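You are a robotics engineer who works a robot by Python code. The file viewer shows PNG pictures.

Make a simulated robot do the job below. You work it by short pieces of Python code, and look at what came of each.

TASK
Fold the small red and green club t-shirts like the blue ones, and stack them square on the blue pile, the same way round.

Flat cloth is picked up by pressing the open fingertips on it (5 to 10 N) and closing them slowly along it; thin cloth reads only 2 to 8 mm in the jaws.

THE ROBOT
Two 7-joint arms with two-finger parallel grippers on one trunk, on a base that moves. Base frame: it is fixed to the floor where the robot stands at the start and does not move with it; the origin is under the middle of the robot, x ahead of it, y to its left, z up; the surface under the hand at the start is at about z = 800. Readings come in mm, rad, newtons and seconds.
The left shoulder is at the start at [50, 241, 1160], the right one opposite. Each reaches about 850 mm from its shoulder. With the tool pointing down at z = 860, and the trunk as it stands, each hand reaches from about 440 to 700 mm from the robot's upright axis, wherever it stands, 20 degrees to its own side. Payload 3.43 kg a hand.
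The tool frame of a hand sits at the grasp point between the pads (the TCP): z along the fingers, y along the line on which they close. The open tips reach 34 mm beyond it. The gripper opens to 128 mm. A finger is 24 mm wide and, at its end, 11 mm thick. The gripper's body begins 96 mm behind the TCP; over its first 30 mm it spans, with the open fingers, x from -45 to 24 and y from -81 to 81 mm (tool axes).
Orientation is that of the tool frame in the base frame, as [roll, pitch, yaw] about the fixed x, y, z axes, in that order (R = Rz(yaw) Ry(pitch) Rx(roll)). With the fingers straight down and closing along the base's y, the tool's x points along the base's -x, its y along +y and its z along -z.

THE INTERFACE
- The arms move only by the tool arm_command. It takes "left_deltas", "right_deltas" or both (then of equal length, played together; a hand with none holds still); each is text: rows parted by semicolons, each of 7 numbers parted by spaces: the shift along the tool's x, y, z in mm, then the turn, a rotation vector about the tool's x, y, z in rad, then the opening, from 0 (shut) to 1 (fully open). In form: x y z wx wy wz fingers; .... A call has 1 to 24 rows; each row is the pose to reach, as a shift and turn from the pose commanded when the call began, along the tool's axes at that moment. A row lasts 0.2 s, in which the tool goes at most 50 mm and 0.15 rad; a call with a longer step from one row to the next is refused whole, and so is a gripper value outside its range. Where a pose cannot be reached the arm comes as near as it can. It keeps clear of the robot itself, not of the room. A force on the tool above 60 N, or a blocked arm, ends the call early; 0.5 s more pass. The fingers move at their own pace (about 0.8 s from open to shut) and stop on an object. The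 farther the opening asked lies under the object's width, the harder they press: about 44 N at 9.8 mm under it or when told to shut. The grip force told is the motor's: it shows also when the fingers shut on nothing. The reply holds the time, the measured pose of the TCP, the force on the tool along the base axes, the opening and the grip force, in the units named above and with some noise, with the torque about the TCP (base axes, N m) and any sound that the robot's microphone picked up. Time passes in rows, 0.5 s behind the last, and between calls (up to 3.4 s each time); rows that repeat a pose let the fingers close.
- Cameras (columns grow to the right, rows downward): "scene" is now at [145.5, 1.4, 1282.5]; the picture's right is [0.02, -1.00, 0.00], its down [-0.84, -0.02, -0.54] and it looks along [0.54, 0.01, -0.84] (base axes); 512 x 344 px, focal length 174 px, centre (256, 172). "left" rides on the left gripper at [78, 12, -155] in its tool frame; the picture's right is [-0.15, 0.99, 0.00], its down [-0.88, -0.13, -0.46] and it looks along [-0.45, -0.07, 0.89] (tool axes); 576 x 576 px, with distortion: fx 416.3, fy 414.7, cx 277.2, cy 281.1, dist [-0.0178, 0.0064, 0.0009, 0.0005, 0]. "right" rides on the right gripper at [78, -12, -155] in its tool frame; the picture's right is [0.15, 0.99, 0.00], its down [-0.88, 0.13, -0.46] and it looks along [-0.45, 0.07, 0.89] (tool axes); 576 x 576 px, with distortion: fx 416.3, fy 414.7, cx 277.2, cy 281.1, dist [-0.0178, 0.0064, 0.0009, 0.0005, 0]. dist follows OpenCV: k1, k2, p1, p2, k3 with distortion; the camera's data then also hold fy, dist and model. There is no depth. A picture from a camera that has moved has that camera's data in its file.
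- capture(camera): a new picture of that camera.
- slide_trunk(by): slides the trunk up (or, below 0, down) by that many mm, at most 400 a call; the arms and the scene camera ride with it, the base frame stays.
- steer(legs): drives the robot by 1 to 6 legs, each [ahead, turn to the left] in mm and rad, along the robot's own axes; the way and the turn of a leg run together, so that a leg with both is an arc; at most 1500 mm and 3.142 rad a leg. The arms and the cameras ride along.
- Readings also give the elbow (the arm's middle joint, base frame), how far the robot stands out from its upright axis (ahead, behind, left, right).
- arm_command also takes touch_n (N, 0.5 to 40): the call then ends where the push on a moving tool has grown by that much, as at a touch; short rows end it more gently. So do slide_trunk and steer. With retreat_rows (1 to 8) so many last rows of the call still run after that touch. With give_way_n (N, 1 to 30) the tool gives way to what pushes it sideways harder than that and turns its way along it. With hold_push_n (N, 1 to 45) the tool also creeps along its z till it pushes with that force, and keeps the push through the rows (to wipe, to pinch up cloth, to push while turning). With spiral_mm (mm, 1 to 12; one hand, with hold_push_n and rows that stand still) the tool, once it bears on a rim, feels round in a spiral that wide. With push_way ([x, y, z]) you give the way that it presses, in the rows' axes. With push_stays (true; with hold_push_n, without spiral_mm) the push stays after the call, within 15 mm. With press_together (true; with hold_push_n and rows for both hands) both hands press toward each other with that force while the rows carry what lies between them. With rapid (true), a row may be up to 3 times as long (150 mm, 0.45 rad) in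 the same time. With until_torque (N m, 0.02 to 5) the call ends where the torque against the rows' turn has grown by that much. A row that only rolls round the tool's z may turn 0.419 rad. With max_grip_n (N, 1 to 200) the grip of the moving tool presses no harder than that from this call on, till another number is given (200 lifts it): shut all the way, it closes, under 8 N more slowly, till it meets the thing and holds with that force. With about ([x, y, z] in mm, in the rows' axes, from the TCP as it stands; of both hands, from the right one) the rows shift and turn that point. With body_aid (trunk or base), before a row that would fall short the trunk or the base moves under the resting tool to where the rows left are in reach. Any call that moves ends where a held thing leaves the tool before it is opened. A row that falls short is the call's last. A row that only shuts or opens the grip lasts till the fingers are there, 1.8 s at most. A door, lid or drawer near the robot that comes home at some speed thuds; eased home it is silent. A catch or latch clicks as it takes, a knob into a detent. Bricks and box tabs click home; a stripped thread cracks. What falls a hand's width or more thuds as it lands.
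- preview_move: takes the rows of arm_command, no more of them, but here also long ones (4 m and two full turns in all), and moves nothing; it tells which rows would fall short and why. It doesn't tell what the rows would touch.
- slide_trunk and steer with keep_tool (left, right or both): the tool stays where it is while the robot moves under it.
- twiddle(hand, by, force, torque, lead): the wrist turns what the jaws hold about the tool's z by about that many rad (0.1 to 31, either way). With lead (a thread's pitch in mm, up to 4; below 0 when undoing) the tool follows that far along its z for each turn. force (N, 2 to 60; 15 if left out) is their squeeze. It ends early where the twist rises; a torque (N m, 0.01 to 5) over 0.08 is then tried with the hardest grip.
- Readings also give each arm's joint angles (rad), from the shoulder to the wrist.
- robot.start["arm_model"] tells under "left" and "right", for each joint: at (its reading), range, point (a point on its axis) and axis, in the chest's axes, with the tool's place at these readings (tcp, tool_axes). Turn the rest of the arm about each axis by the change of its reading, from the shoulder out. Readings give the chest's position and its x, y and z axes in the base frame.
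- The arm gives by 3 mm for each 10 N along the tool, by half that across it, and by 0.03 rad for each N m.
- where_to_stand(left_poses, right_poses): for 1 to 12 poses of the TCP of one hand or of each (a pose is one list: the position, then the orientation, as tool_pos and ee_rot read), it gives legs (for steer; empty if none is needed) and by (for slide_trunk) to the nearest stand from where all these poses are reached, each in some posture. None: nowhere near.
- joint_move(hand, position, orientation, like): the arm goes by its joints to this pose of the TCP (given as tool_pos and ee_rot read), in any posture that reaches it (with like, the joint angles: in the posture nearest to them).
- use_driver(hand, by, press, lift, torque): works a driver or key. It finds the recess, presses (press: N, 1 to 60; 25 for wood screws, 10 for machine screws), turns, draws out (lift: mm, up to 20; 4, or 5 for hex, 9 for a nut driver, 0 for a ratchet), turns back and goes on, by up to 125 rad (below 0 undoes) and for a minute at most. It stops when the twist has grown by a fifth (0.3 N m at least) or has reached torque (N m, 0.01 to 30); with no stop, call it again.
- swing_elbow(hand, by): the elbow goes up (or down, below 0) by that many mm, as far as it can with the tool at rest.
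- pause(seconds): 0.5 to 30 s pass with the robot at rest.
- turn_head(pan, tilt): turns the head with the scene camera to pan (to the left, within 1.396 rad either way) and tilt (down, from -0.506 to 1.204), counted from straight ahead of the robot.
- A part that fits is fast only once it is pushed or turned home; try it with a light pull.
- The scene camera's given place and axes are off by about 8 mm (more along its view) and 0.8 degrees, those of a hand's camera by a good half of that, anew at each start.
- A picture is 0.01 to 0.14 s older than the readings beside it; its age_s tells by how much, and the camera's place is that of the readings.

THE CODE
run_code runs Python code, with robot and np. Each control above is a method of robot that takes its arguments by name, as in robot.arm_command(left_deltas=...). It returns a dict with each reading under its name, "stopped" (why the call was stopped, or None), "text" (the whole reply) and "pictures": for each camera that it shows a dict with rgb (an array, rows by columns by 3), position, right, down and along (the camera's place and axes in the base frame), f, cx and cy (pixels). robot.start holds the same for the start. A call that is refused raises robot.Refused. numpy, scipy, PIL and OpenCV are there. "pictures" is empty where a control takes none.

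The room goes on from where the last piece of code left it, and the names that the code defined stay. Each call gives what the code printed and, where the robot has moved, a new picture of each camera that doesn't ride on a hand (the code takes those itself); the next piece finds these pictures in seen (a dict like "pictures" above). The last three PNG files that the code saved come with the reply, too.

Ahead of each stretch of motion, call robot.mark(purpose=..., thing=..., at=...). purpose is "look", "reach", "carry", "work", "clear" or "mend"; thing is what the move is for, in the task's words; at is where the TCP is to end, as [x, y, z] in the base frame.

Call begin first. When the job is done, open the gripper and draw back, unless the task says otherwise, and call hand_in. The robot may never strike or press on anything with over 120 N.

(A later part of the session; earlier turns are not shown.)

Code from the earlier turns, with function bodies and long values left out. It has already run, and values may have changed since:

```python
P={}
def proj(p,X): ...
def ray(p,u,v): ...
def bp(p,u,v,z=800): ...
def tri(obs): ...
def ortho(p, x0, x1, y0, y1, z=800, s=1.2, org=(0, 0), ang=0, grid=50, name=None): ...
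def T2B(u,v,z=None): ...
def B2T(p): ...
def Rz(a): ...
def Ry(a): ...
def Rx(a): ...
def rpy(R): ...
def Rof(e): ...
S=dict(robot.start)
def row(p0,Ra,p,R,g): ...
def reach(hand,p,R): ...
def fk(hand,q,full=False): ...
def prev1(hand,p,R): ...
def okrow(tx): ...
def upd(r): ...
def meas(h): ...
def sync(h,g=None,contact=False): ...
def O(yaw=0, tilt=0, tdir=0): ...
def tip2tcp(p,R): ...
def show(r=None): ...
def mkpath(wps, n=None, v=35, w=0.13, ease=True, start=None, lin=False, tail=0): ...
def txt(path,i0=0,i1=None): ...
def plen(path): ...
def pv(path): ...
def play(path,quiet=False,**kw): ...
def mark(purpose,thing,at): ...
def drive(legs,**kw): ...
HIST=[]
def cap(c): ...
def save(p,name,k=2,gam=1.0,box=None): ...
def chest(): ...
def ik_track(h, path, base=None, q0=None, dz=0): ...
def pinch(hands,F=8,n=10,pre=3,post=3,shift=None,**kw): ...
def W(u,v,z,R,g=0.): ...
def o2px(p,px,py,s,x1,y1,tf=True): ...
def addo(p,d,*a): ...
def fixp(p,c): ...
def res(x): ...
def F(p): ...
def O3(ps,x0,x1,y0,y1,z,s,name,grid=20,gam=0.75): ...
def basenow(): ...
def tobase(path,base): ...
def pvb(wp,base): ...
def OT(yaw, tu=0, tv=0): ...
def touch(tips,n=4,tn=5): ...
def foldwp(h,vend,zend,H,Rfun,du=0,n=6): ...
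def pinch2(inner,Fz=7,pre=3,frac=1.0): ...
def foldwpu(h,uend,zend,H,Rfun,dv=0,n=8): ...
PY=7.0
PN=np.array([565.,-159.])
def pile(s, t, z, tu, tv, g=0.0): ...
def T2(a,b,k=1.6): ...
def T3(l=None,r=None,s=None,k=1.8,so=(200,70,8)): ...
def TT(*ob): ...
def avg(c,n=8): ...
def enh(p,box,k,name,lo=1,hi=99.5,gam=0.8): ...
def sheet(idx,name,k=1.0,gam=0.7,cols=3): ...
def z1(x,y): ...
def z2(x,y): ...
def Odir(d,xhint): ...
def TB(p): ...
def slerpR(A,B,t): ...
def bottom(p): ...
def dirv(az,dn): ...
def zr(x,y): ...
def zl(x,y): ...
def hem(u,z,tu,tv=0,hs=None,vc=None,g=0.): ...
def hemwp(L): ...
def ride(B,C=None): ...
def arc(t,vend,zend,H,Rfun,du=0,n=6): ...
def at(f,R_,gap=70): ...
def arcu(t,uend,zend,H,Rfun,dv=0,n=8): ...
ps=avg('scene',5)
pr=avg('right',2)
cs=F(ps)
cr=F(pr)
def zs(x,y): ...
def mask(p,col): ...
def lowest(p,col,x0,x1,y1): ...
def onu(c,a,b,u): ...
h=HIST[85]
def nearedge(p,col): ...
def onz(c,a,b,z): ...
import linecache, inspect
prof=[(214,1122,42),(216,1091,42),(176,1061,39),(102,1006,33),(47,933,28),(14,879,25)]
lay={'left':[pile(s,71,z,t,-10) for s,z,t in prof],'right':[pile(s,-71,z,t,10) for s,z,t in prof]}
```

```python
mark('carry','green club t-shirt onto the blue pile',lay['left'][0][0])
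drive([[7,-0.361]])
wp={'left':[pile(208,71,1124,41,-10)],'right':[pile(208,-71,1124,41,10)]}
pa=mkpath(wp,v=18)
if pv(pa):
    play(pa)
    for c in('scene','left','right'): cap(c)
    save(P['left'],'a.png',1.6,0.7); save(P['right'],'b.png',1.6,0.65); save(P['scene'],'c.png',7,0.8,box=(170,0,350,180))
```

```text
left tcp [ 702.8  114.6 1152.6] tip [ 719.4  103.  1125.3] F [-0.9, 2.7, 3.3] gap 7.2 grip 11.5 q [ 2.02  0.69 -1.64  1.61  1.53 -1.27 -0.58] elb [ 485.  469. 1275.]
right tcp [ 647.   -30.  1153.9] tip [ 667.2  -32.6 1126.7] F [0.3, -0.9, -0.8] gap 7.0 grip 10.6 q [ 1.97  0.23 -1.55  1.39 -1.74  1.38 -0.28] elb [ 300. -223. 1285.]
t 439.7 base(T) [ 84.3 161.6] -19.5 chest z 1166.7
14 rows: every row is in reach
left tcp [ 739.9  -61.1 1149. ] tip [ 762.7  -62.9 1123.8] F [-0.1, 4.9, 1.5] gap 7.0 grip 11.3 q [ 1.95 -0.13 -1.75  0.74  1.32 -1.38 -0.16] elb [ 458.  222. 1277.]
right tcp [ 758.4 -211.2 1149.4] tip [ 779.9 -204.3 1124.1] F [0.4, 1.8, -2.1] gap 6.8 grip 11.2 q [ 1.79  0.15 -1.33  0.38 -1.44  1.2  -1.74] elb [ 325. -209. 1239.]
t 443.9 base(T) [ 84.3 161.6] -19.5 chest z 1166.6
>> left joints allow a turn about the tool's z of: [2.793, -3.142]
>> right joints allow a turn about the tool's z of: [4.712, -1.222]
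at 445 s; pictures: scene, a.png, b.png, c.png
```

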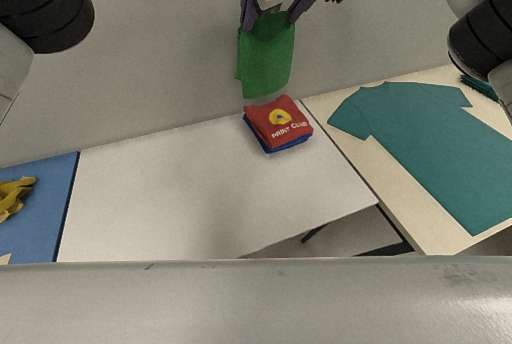

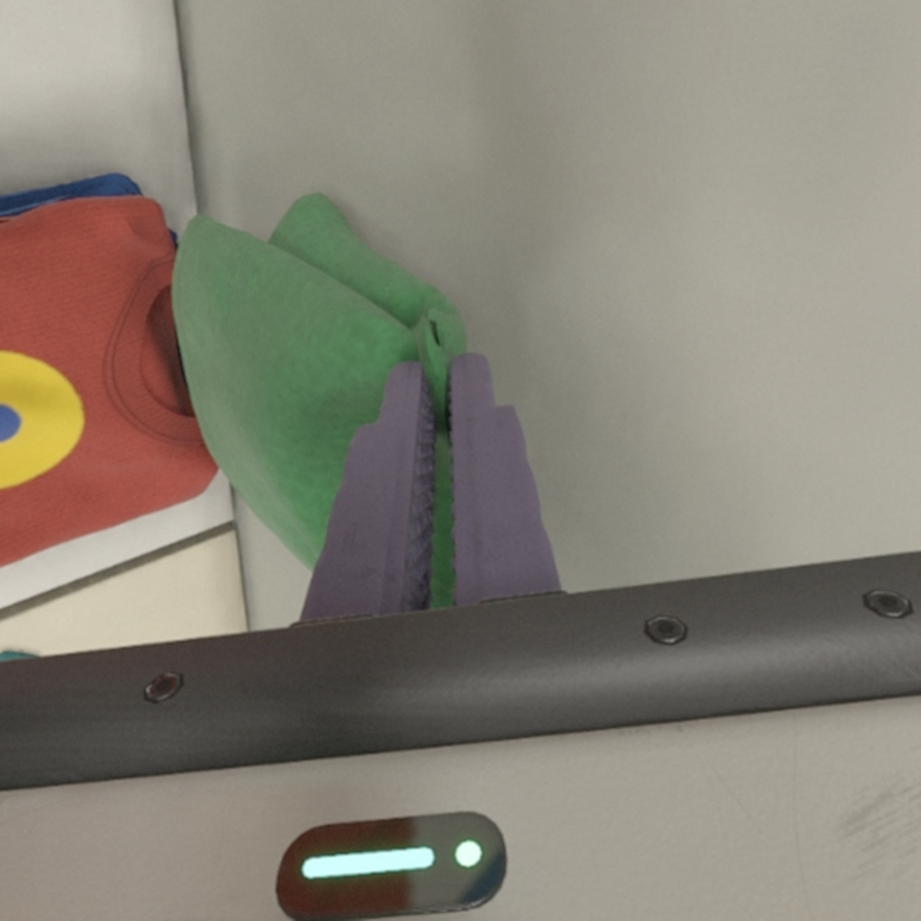

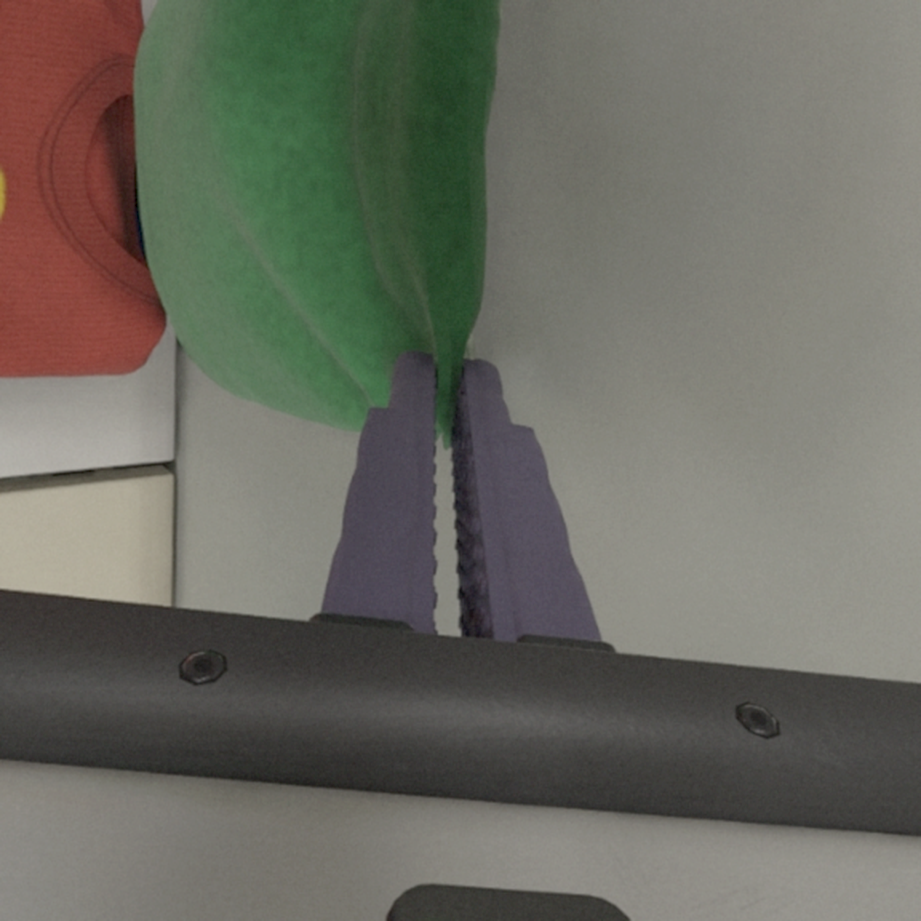

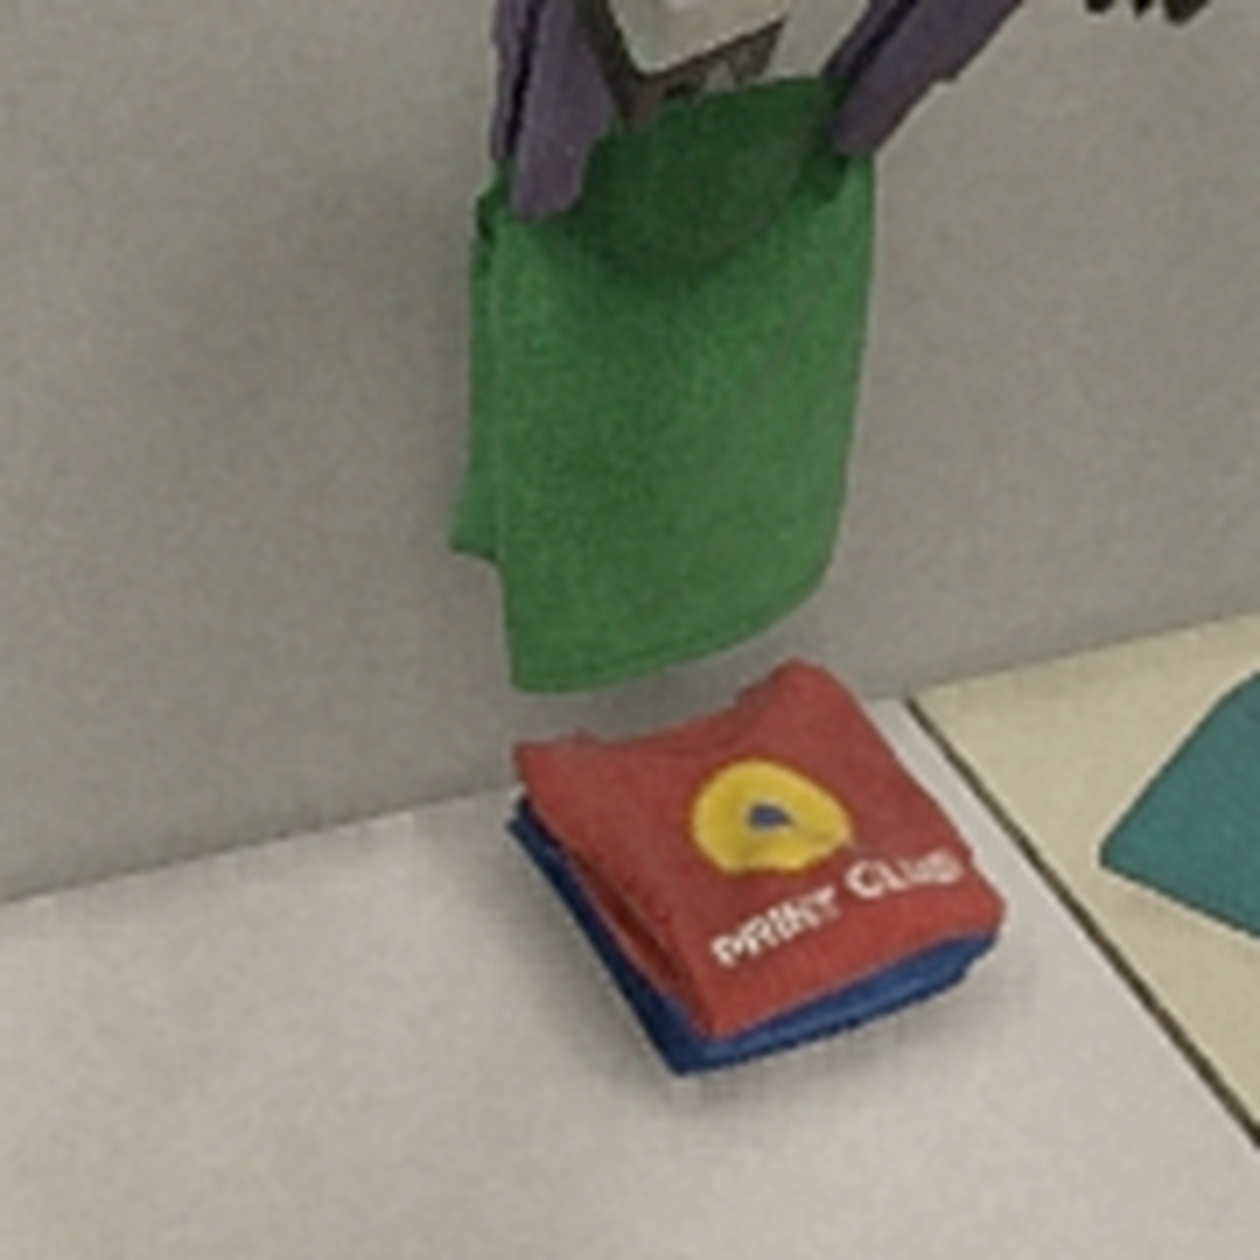

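```python
sc=F(P['scene']); lc=F(P['left']); rc=F(P['right'])
def toP(X):
    q=Rz(-PY)[:2,:2]@(np.array(X[:2])-PN); return np.r_[q,X[2]].round()
def TS(a,l=None,r=None,k=1.6,so=(170,0,7)):
    ob=[(sc,so[0]+(a[0]+.5)/so[2]-.5,so[1]+(a[1]+.5)/so[2]-.5)] if a else []
    if l: ob.append((lc,(l[0]+.5)/k-.5,(l[1]+.5)/k-.5))
    if r: ob.append((rc,(r[0]+.5)/k-.5,(r[1]+.5)/k-.5))
    X,e=tri(ob); X=B2T(X); return X.round(),toP(X),[list(np.round(a,1)) for a in e]
print('hem-left',TS((515,688),l=(195,213)))
print('collar-left',TS((452,548),l=(315,193)))
print('dot',TS((768,817),l=(2,423)))
print('red far-left',TS((515,746),l=(158,200)))
print('blue far-left',TS((508,822),l=(125,174)))
for a in((600,690),(680,670),(760,635),(822,582)):
    for r in((135,100),(140,230),(160,310),(200,372),(250,400)):
        x=TS(a,r=r)
        if np.abs(np.array(x[2])).max()<2.5: print(a,r,x)
    for l in((175,270),(180,350),(200,430),(235,490),(280,535)):
        x=TS(a,l=l)
        if np.abs(np.array(x[2])).max()<2.5: print(a,'L',l,x)
```

```text
hem-left (array([785., -50., 895.]), array([232.,  82., 895.]), [[np.float64(-0.4), np.float64(0.1)], [np.float64(-0.0), np.float64(1.8)]])
collar-left (array([824., -33., 954.]), array([273.,  94., 954.]), [[np.float64(-0.2), np.float64(0.0)], [np.float64(-0.1), np.float64(1.1)]])
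dot (array([ 673., -154.,  866.]), array([108.,  -8., 866.]), [[np.float64(0.0), np.float64(-0.0)], [np.float64(-0.0), np.float64(-0.2)]])
red far-left (array([777., -46., 865.]), array([224.,  86., 865.]), [[np.float64(-0.2), np.float64(0.0)], [np.float64(-0.0), np.float64(0.8)]])
blue far-left (array([778., -39., 813.]), array([226.,  93., 813.]), [[np.float64(-0.2), np.float64(0.0)], [np.float64(-0.0), np.float64(0.9)]])
(822, 582) (200, 372) (array([ 796., -238.,  910.]), array([ 220., -107.,  910.]), [[np.float64(0.0), np.float64(0.0)], [np.float64(0.1), np.float64(-0.0)]])
(822, 582) (250, 400) (array([ 842., -264.,  880.]), array([ 262., -138.,  880.]), [[np.float64(-0.3), np.float64(-0.1)], [np.float64(-0.6), np.float64(0.9)]])
at 445 s; pictures: none, as the robot has not moved
```

```python
print('crease-left',TS((480,205),l=(430,318)))
print('crease-left2',TS((478,235),l=(430,295)))
print('crease-right',TS((872,150),r=(446,447)))
def onz(cam,u,v,z):
    o,d=np.array(cam['position'],float),None
    d=ray(cam,u,v); d=d[1] if isinstance(d,tuple) else d
    X=o+d*(z-o[2])/d[2]; return B2T(X)
for a in((515,688),(600,690),(680,670),(760,635),(800,605),(822,582)):
    print(a,[toP(onz(sc,170+(a[0]+.5)/7-.5,(a[1]+.5)/7-.5,z)) for z in(895,905)])
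for r in((145,30),(135,100),(140,230),(160,310),(200,372)):
    print('R',r,[toP(onz(rc,r[0]/1.6,r[1]/1.6,z)) for z in(895,905)])
for l in((195,213),(175,270),(180,350),(200,430),(235,490)):
    print('L',l,[toP(onz(lc,l[0]/1.6,l[1]/1.6,z)) for z in(895,905)])
print('red far-right',TS((795,660),r=(165,322)),TS((826,672),r=(143,370)))
```

```text
crease-left (array([ 763.,  -42., 1115.]), array([ 211.,   91., 1115.]), [[np.float64(-0.4), np.float64(0.1)], [np.float64(-0.0), np.float64(2.0)]])
crease-left2 (array([ 775.,  -42., 1101.]), array([ 223.,   90., 1101.]), [[np.float64(-1.0), np.float64(0.3)], [np.float64(-0.3), np.float64(5.2)]])
crease-right (array([ 805., -231., 1102.]), array([ 229., -101., 1102.]), [[np.float64(-0.7), np.float64(-0.3)], [np.float64(-2.6), np.float64(3.1)]])
(515, 688) [array([231.,  80., 895.]), array([218.,  86., 905.])]
(600, 690) [array([209.,  40., 895.]), array([196.,  47., 905.])]
(680, 670) [array([204.,  -7., 895.]), array([192.,   1., 905.])]
(760, 635) [array([212., -63., 895.]), array([199., -54., 905.])]
(800, 605) [array([227., -99., 895.]), array([213., -89., 905.])]
(822, 582) [array([ 241., -123.,  895.]), array([ 227., -112.,  905.])]
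R (145, 30) [array([216.,  61., 895.]), array([212.,  59., 905.])]
R (135, 100) [array([207.,  29., 895.]), array([204.,  28., 905.])]
R (140, 230) [array([202., -32., 895.]), array([199., -32., 905.])]
R (160, 310) [array([208., -74., 895.]), array([204., -72., 905.])]
R (200, 372) [array([ 226., -111.,  895.]), array([ 222., -108.,  905.])]
L (195, 213) [array([232.,  83., 895.]), array([228.,  86., 905.])]
L (175, 270) [array([213.,  56., 895.]), array([210.,  59., 905.])]
L (180, 350) [array([204.,  11., 895.]), array([201.,  15., 905.])]
L (200, 430) [array([202., -44., 895.]), array([199., -38., 905.])]
L (235, 490) [array([213., -98., 895.]), array([210., -90., 905.])]
red far-right (array([ 789., -219.,  872.]), array([215., -87., 872.]), [[np.float64(-1.0), np.float64(-0.2)], [np.float64(-2.6), np.float64(3.4)]]) (array([ 783., -245.,  860.]), array([ 206., -112.,  860.]), [[np.float64(0.4), np.float64(0.1)], [np.float64(1.0), np.float64(-1.4)]])
at 445 s; pictures: none, as the robot has not moved
```

```python
prof=[(217,1102,42),(214,1082,42),(177,1059,39),(104,1005,33),(47,934,28),(14,880,25)]
lay={'left':[pile(s,71+5,z,t,-10) for s,z,t in prof],'right':[pile(s,-71+5,z,t,10) for s,z,t in prof]}
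pa=mkpath(lay,n=22)
if pv(pa):
    mark('carry','green club t-shirt onto the blue pile',lay['left'][-1][0])
    play(pa)
    for c in('scene','left','right'): cap(c)
    save(P['left'],'a.png',1.6,0.7); save(P['right'],'b.png',1.6,0.65); save(P['scene'],'c.png',8,0.8,box=(200,50,360,190))
```

```text
22 rows: every row is in reach
left tcp [554.7 -78.8 910.5] tip [569.6 -82.4 880.1] F [-0.7, 3.4, 3.1] gap 7.0 grip 11.6 q [ 1.69 -0.06 -1.86  1.4   1.26 -1.31  0.48] elb [ 487.  234. 1198.]
right tcp [ 573.6 -229.9  910.3] tip [ 587.2 -222.7  880. ] F [0.2, 0.0, 0.7] gap 6.8 grip 9.5 q [ 1.45  0.83 -1.53  1.5  -1.57  1.05 -1.35] elb [ 190. -358. 1140.]
t 449.4 base(T) [ 84.3 161.6] -19.5 chest z 1166.8
>> left joints allow a turn about the tool's z of: [3.491, -3.142]
>> right joints allow a turn about the tool's z of: [4.363, -1.571]
at 451 s; pictures: scene, a.png, b.png, c.png
```

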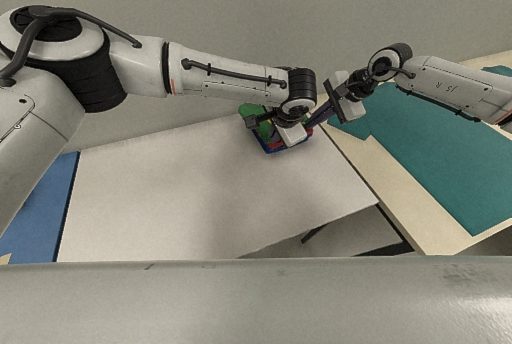

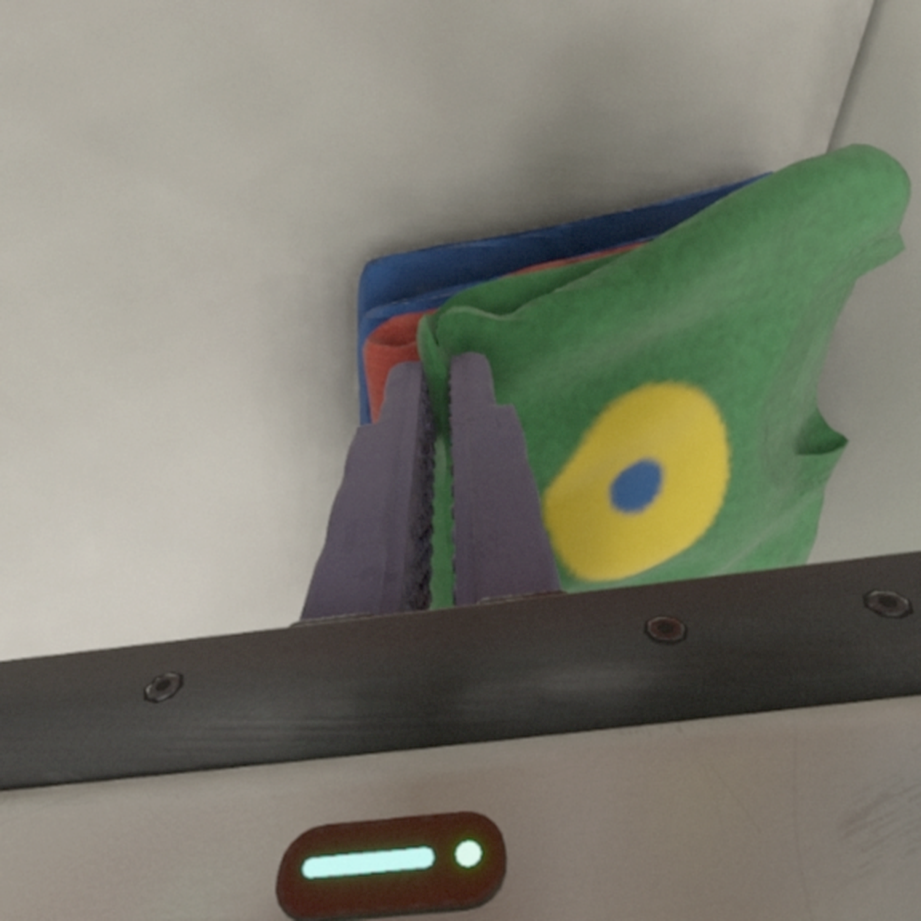

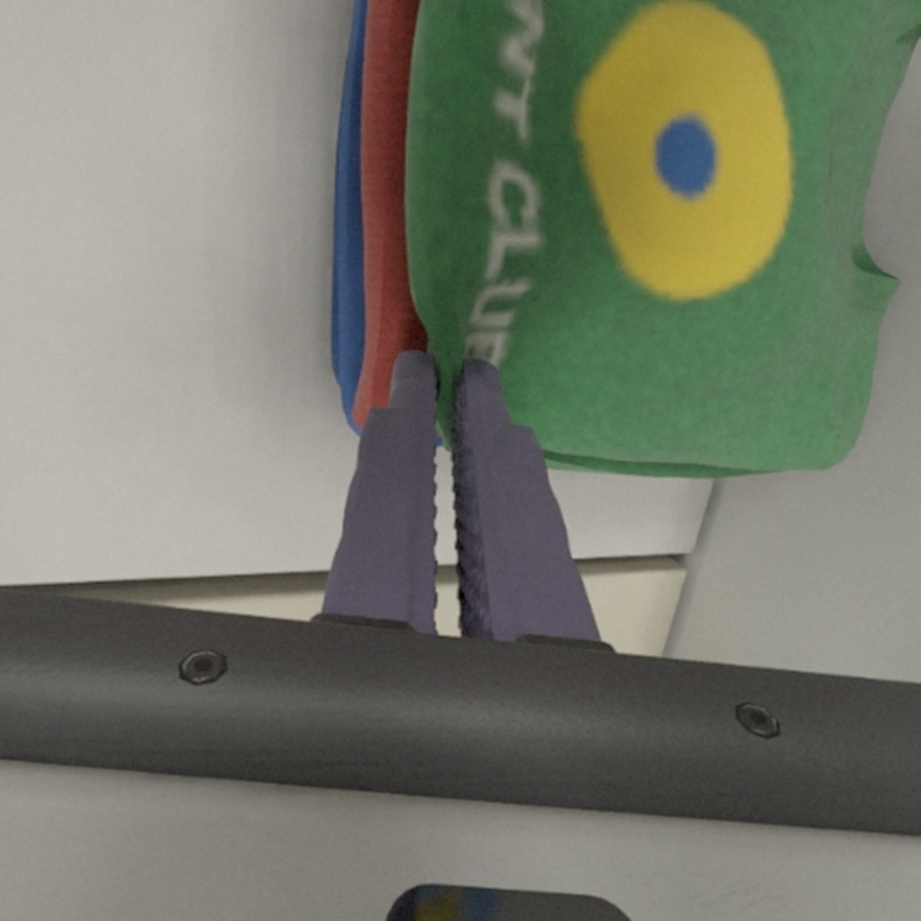

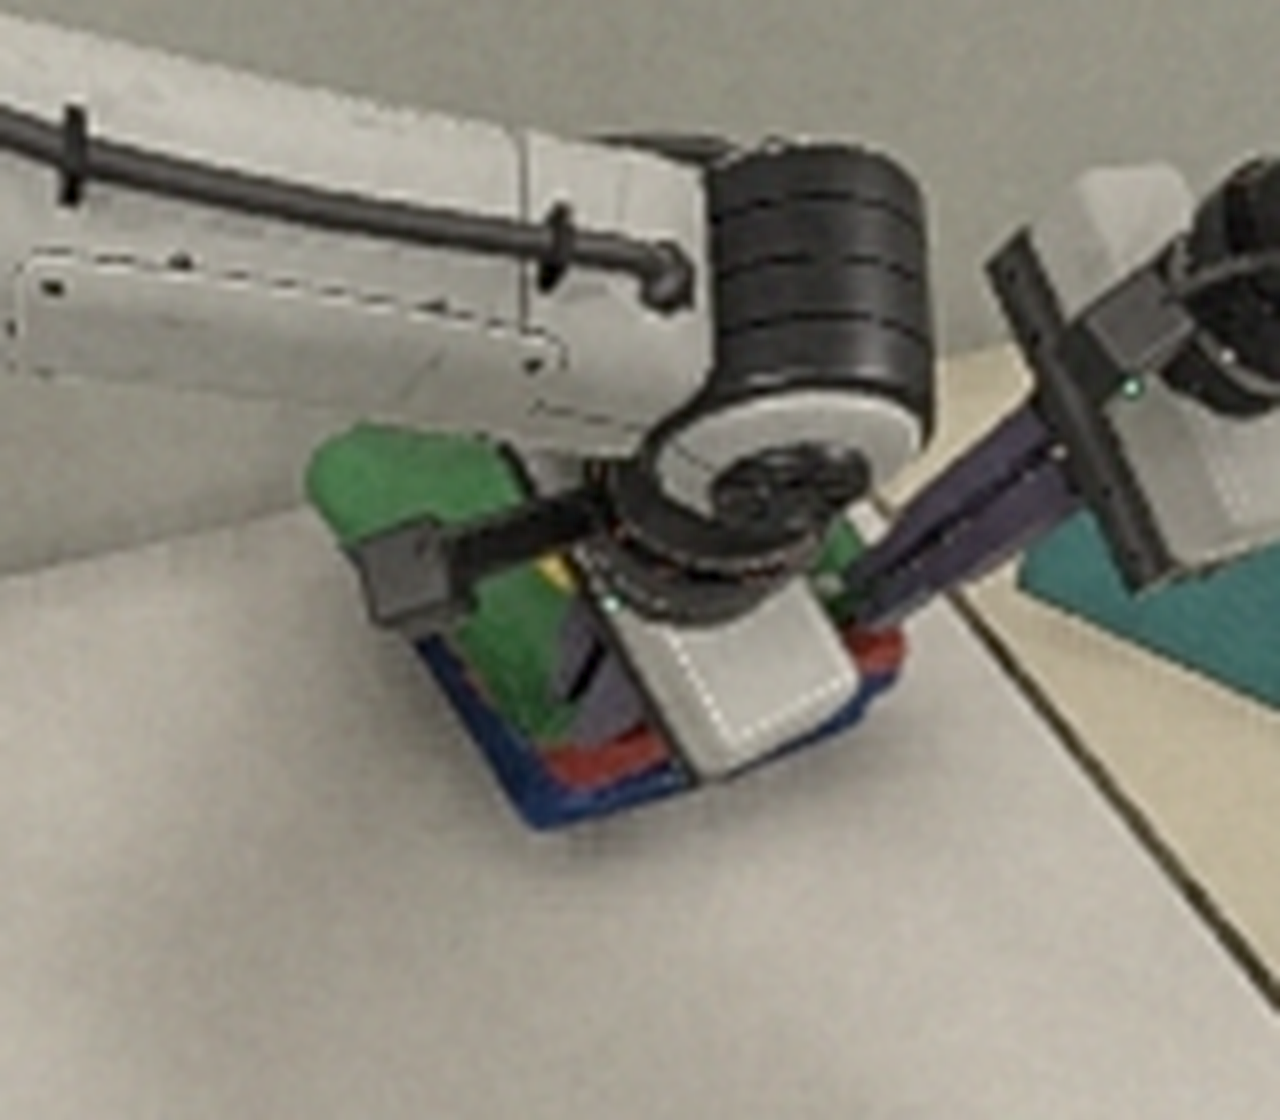

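```python
sc=F(P['scene']); lc=F(P['left']); rc=F(P['right'])
so=(200,50,8)
def Q(s=None,l=None,r=None):
    x=TS(s,l=l,r=r,so=so); return x[0],x[1],np.abs(np.array(x[2])).max()
print('dot',Q(l=(636,486),r=(686,157)))
print('disc left',Q(l=(668,382),r=(676,2)))
print('disc far',Q(l=(728,455),r=(792,160)))
print('neck spike left',Q(l=(846,440),r=(921,30)))
print('far-left',Q(s=(308,480),l=(862,146)),Q(s=(355,425),l=(908,190)))
print('far-left2',Q(s=(480,435),l=(900,250)),Q(s=(500,445),l=(860,275)))
save(P['left'],'a.png',5,0.6,box=(400,70,576,370)); save(P['right'],'b.png',4.5,0.6,box=(400,0,576,320))
O3([P['left'],P['right']],520,850,-300,-10,890,2.6,'c.png',grid=20,gam=0.7)
```

```text
dot (array([ 655., -139.,  886.]), array([ 92.,   8., 886.]), np.float64(0.7))
disc left (array([653., -94., 880.]), array([ 95.,  54., 880.]), np.float64(17.8))
disc far (array([ 696., -131.,  892.]), array([133.,  12., 892.]), np.float64(0.0))
neck spike left (array([ 693., -100.,  930.]), array([134.,  43., 930.]), np.float64(14.5))
far-left (array([774., -23., 855.]), array([224., 110., 855.]), np.float64(3.3)) (array([733., -32., 907.]), array([183., 105., 907.]), np.float64(13.2))
far-left2 (array([ 569.,  -18., 1010.]), array([  21.,  139., 1010.]), np.float64(88.5)) (array([ 565.,  -22., 1009.]), array([  17.,  136., 1009.]), np.float64(91.9))
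at 451 s; pictures: a.png, b.png, c.png
```

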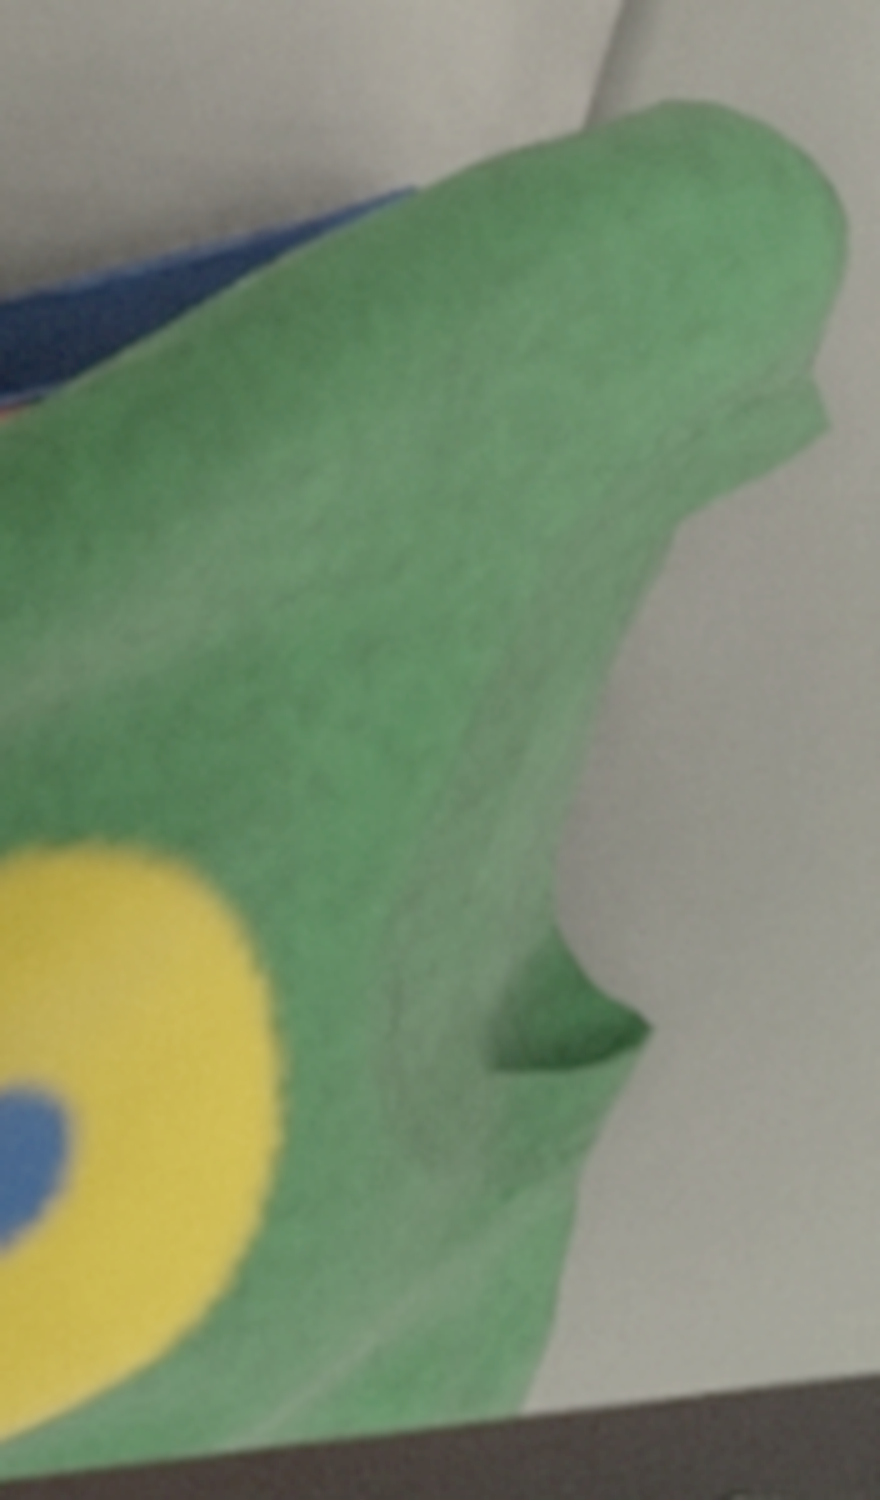

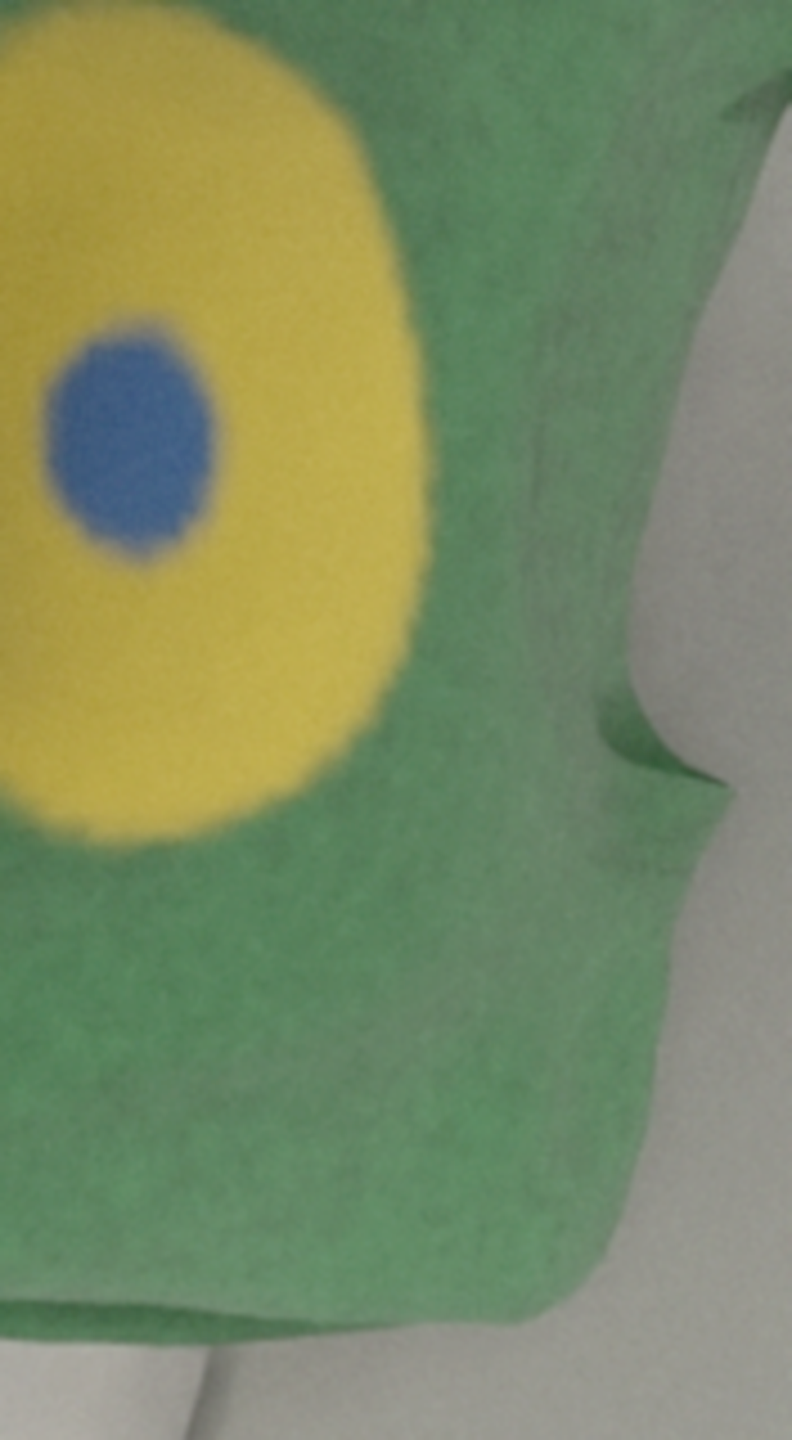

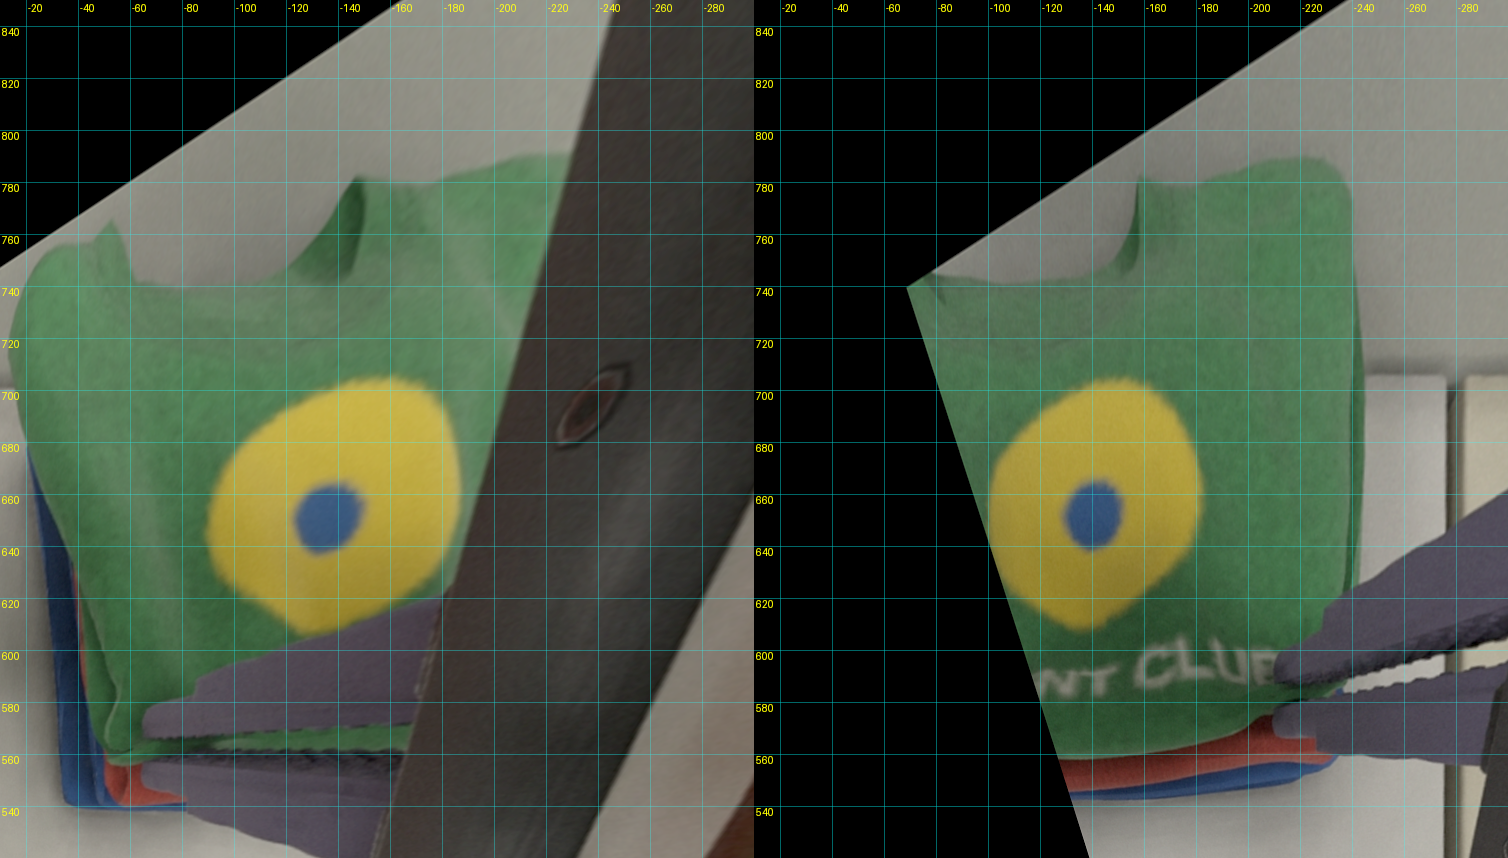

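```python
print('neck spike right',Q(l=(846,441),r=(899,279)))
print('neck inner right',Q(l=(797,452),r=(852,248)))
for l in((800,560),(810,540),(820,510)):
    for r in((850,455),(865,420),(873,380),(876,340)):
        x=Q(l=l,r=r)
        if x[2]<4: print(l,r,x)
sa=F(avg('scene',6)) if False else sc
for s in((308,480),(320,445),(355,425),(400,430),(440,432),(480,435)):
    for l in((830,152),(862,146),(895,160),(909,195),(899,235),(905,248),(857,280)):
        x=Q(s=s,l=l)
        if x[2]<4: print('S',s,l,x)
O3([P['left'],P['scene']],520,850,-300,10,880,2.3,'c.png',grid=20,gam=0.7)
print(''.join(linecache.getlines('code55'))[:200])
```

```text
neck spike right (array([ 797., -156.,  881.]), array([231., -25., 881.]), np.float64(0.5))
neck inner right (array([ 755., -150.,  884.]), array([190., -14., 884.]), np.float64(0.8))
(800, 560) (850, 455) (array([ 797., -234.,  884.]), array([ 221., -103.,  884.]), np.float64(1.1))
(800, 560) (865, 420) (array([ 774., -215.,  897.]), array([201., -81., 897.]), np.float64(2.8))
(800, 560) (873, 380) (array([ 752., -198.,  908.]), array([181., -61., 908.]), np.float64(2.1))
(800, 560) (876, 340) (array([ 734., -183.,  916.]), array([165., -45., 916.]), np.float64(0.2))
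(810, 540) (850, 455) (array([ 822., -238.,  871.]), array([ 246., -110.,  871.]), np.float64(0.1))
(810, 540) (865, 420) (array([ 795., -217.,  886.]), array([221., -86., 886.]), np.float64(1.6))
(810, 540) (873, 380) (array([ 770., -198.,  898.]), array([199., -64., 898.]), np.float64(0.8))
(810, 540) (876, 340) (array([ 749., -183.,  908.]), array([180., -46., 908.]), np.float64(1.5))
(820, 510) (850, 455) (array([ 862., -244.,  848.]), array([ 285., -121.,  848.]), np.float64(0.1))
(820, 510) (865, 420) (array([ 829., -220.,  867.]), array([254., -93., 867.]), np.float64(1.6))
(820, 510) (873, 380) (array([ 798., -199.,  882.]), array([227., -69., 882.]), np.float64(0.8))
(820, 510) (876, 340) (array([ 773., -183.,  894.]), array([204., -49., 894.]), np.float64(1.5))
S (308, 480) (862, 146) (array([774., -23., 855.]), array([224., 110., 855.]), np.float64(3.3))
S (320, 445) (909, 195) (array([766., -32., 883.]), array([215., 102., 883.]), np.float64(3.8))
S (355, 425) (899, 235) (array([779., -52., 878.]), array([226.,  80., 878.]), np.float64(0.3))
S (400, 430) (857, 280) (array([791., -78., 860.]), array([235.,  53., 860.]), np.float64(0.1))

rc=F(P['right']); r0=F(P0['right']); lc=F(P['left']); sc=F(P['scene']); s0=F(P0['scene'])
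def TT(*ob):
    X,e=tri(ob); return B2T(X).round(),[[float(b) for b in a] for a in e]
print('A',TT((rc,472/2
at 451 s; pictures: c.png
```

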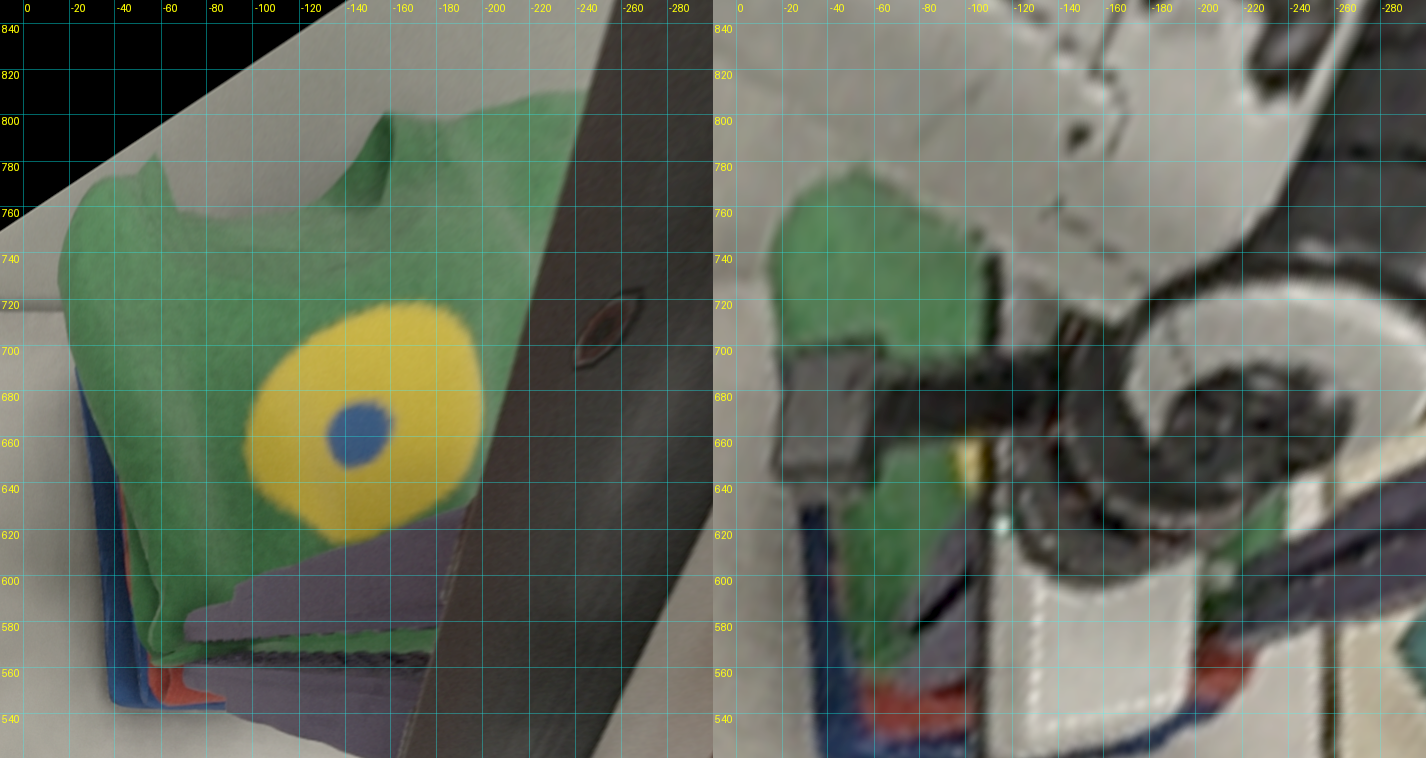

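```python
g3=32/128
a={h:[pile(12,t,880,25,tv,g3),pile(8,t,881,25,tv,g3),pile(2,t,882,25,tv,g3),pile(-6,t,884,25,tv,g3)] for h,t,tv in(('left',76,-10),('right',-66,10))}
b=mkpath({'left':[pile(-12,79,911,22,-10,g3),W(560,25,975,OT(-60,15,-15),0.7),W(590,90,985,OT(-70,10,-25),1.0)],
          'right':[pile(-12,-69,911,22,10,g3),W(580,-200,971,OT(-45,12,5),0.7),W(630,-165,1003,O(4,5,7),1.0)]},start={h:a[h][-1] for h in a},v=30)
pa={h:a[h]+b[h] for h in a}
if pv(pa):
    mark('clear','green club t-shirt',pa['right'][-1][0])
    play(pa)
    for c in('scene','left','right'): cap(c)
    save(P['left'],'a.png',1.8,0.7); save(P['right'],'b.png',1.8,0.65); save(P['scene'],'c.png',8,0.8,box=(200,70,360,210))
```

```text
20 rows: every row is in reach
left tcp [ 584.1  103.8 1014.9] tip [590.2  89.7 984.6] F [-1.0, 2.3, 2.2] gap 126.4 grip 0.1 q [ 1.72  0.81 -1.56  1.94  1.56 -1.2   0.31] elb [ 494.  498. 1201.]
right tcp [ 626.7 -164.9 1036.4] tip [ 629.7 -164.6 1002.5] F [-0.9, 0.5, -1.0] gap 126.8 grip 0.0 q [ 1.74  0.24 -1.52  0.86 -1.52  1.65 -2.92] elb [ 317. -233. 1219.]
t 460.2 base(T) [ 84.3 161.6] -19.5 chest z 1167.3
>> left joints allow a turn about the tool's z of: [3.316, -2.618]
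>> right joints allow a turn about the tool's z of: [5.934, 0.0]
at 460 s; pictures: scene, a.png, b.png, c.png
```

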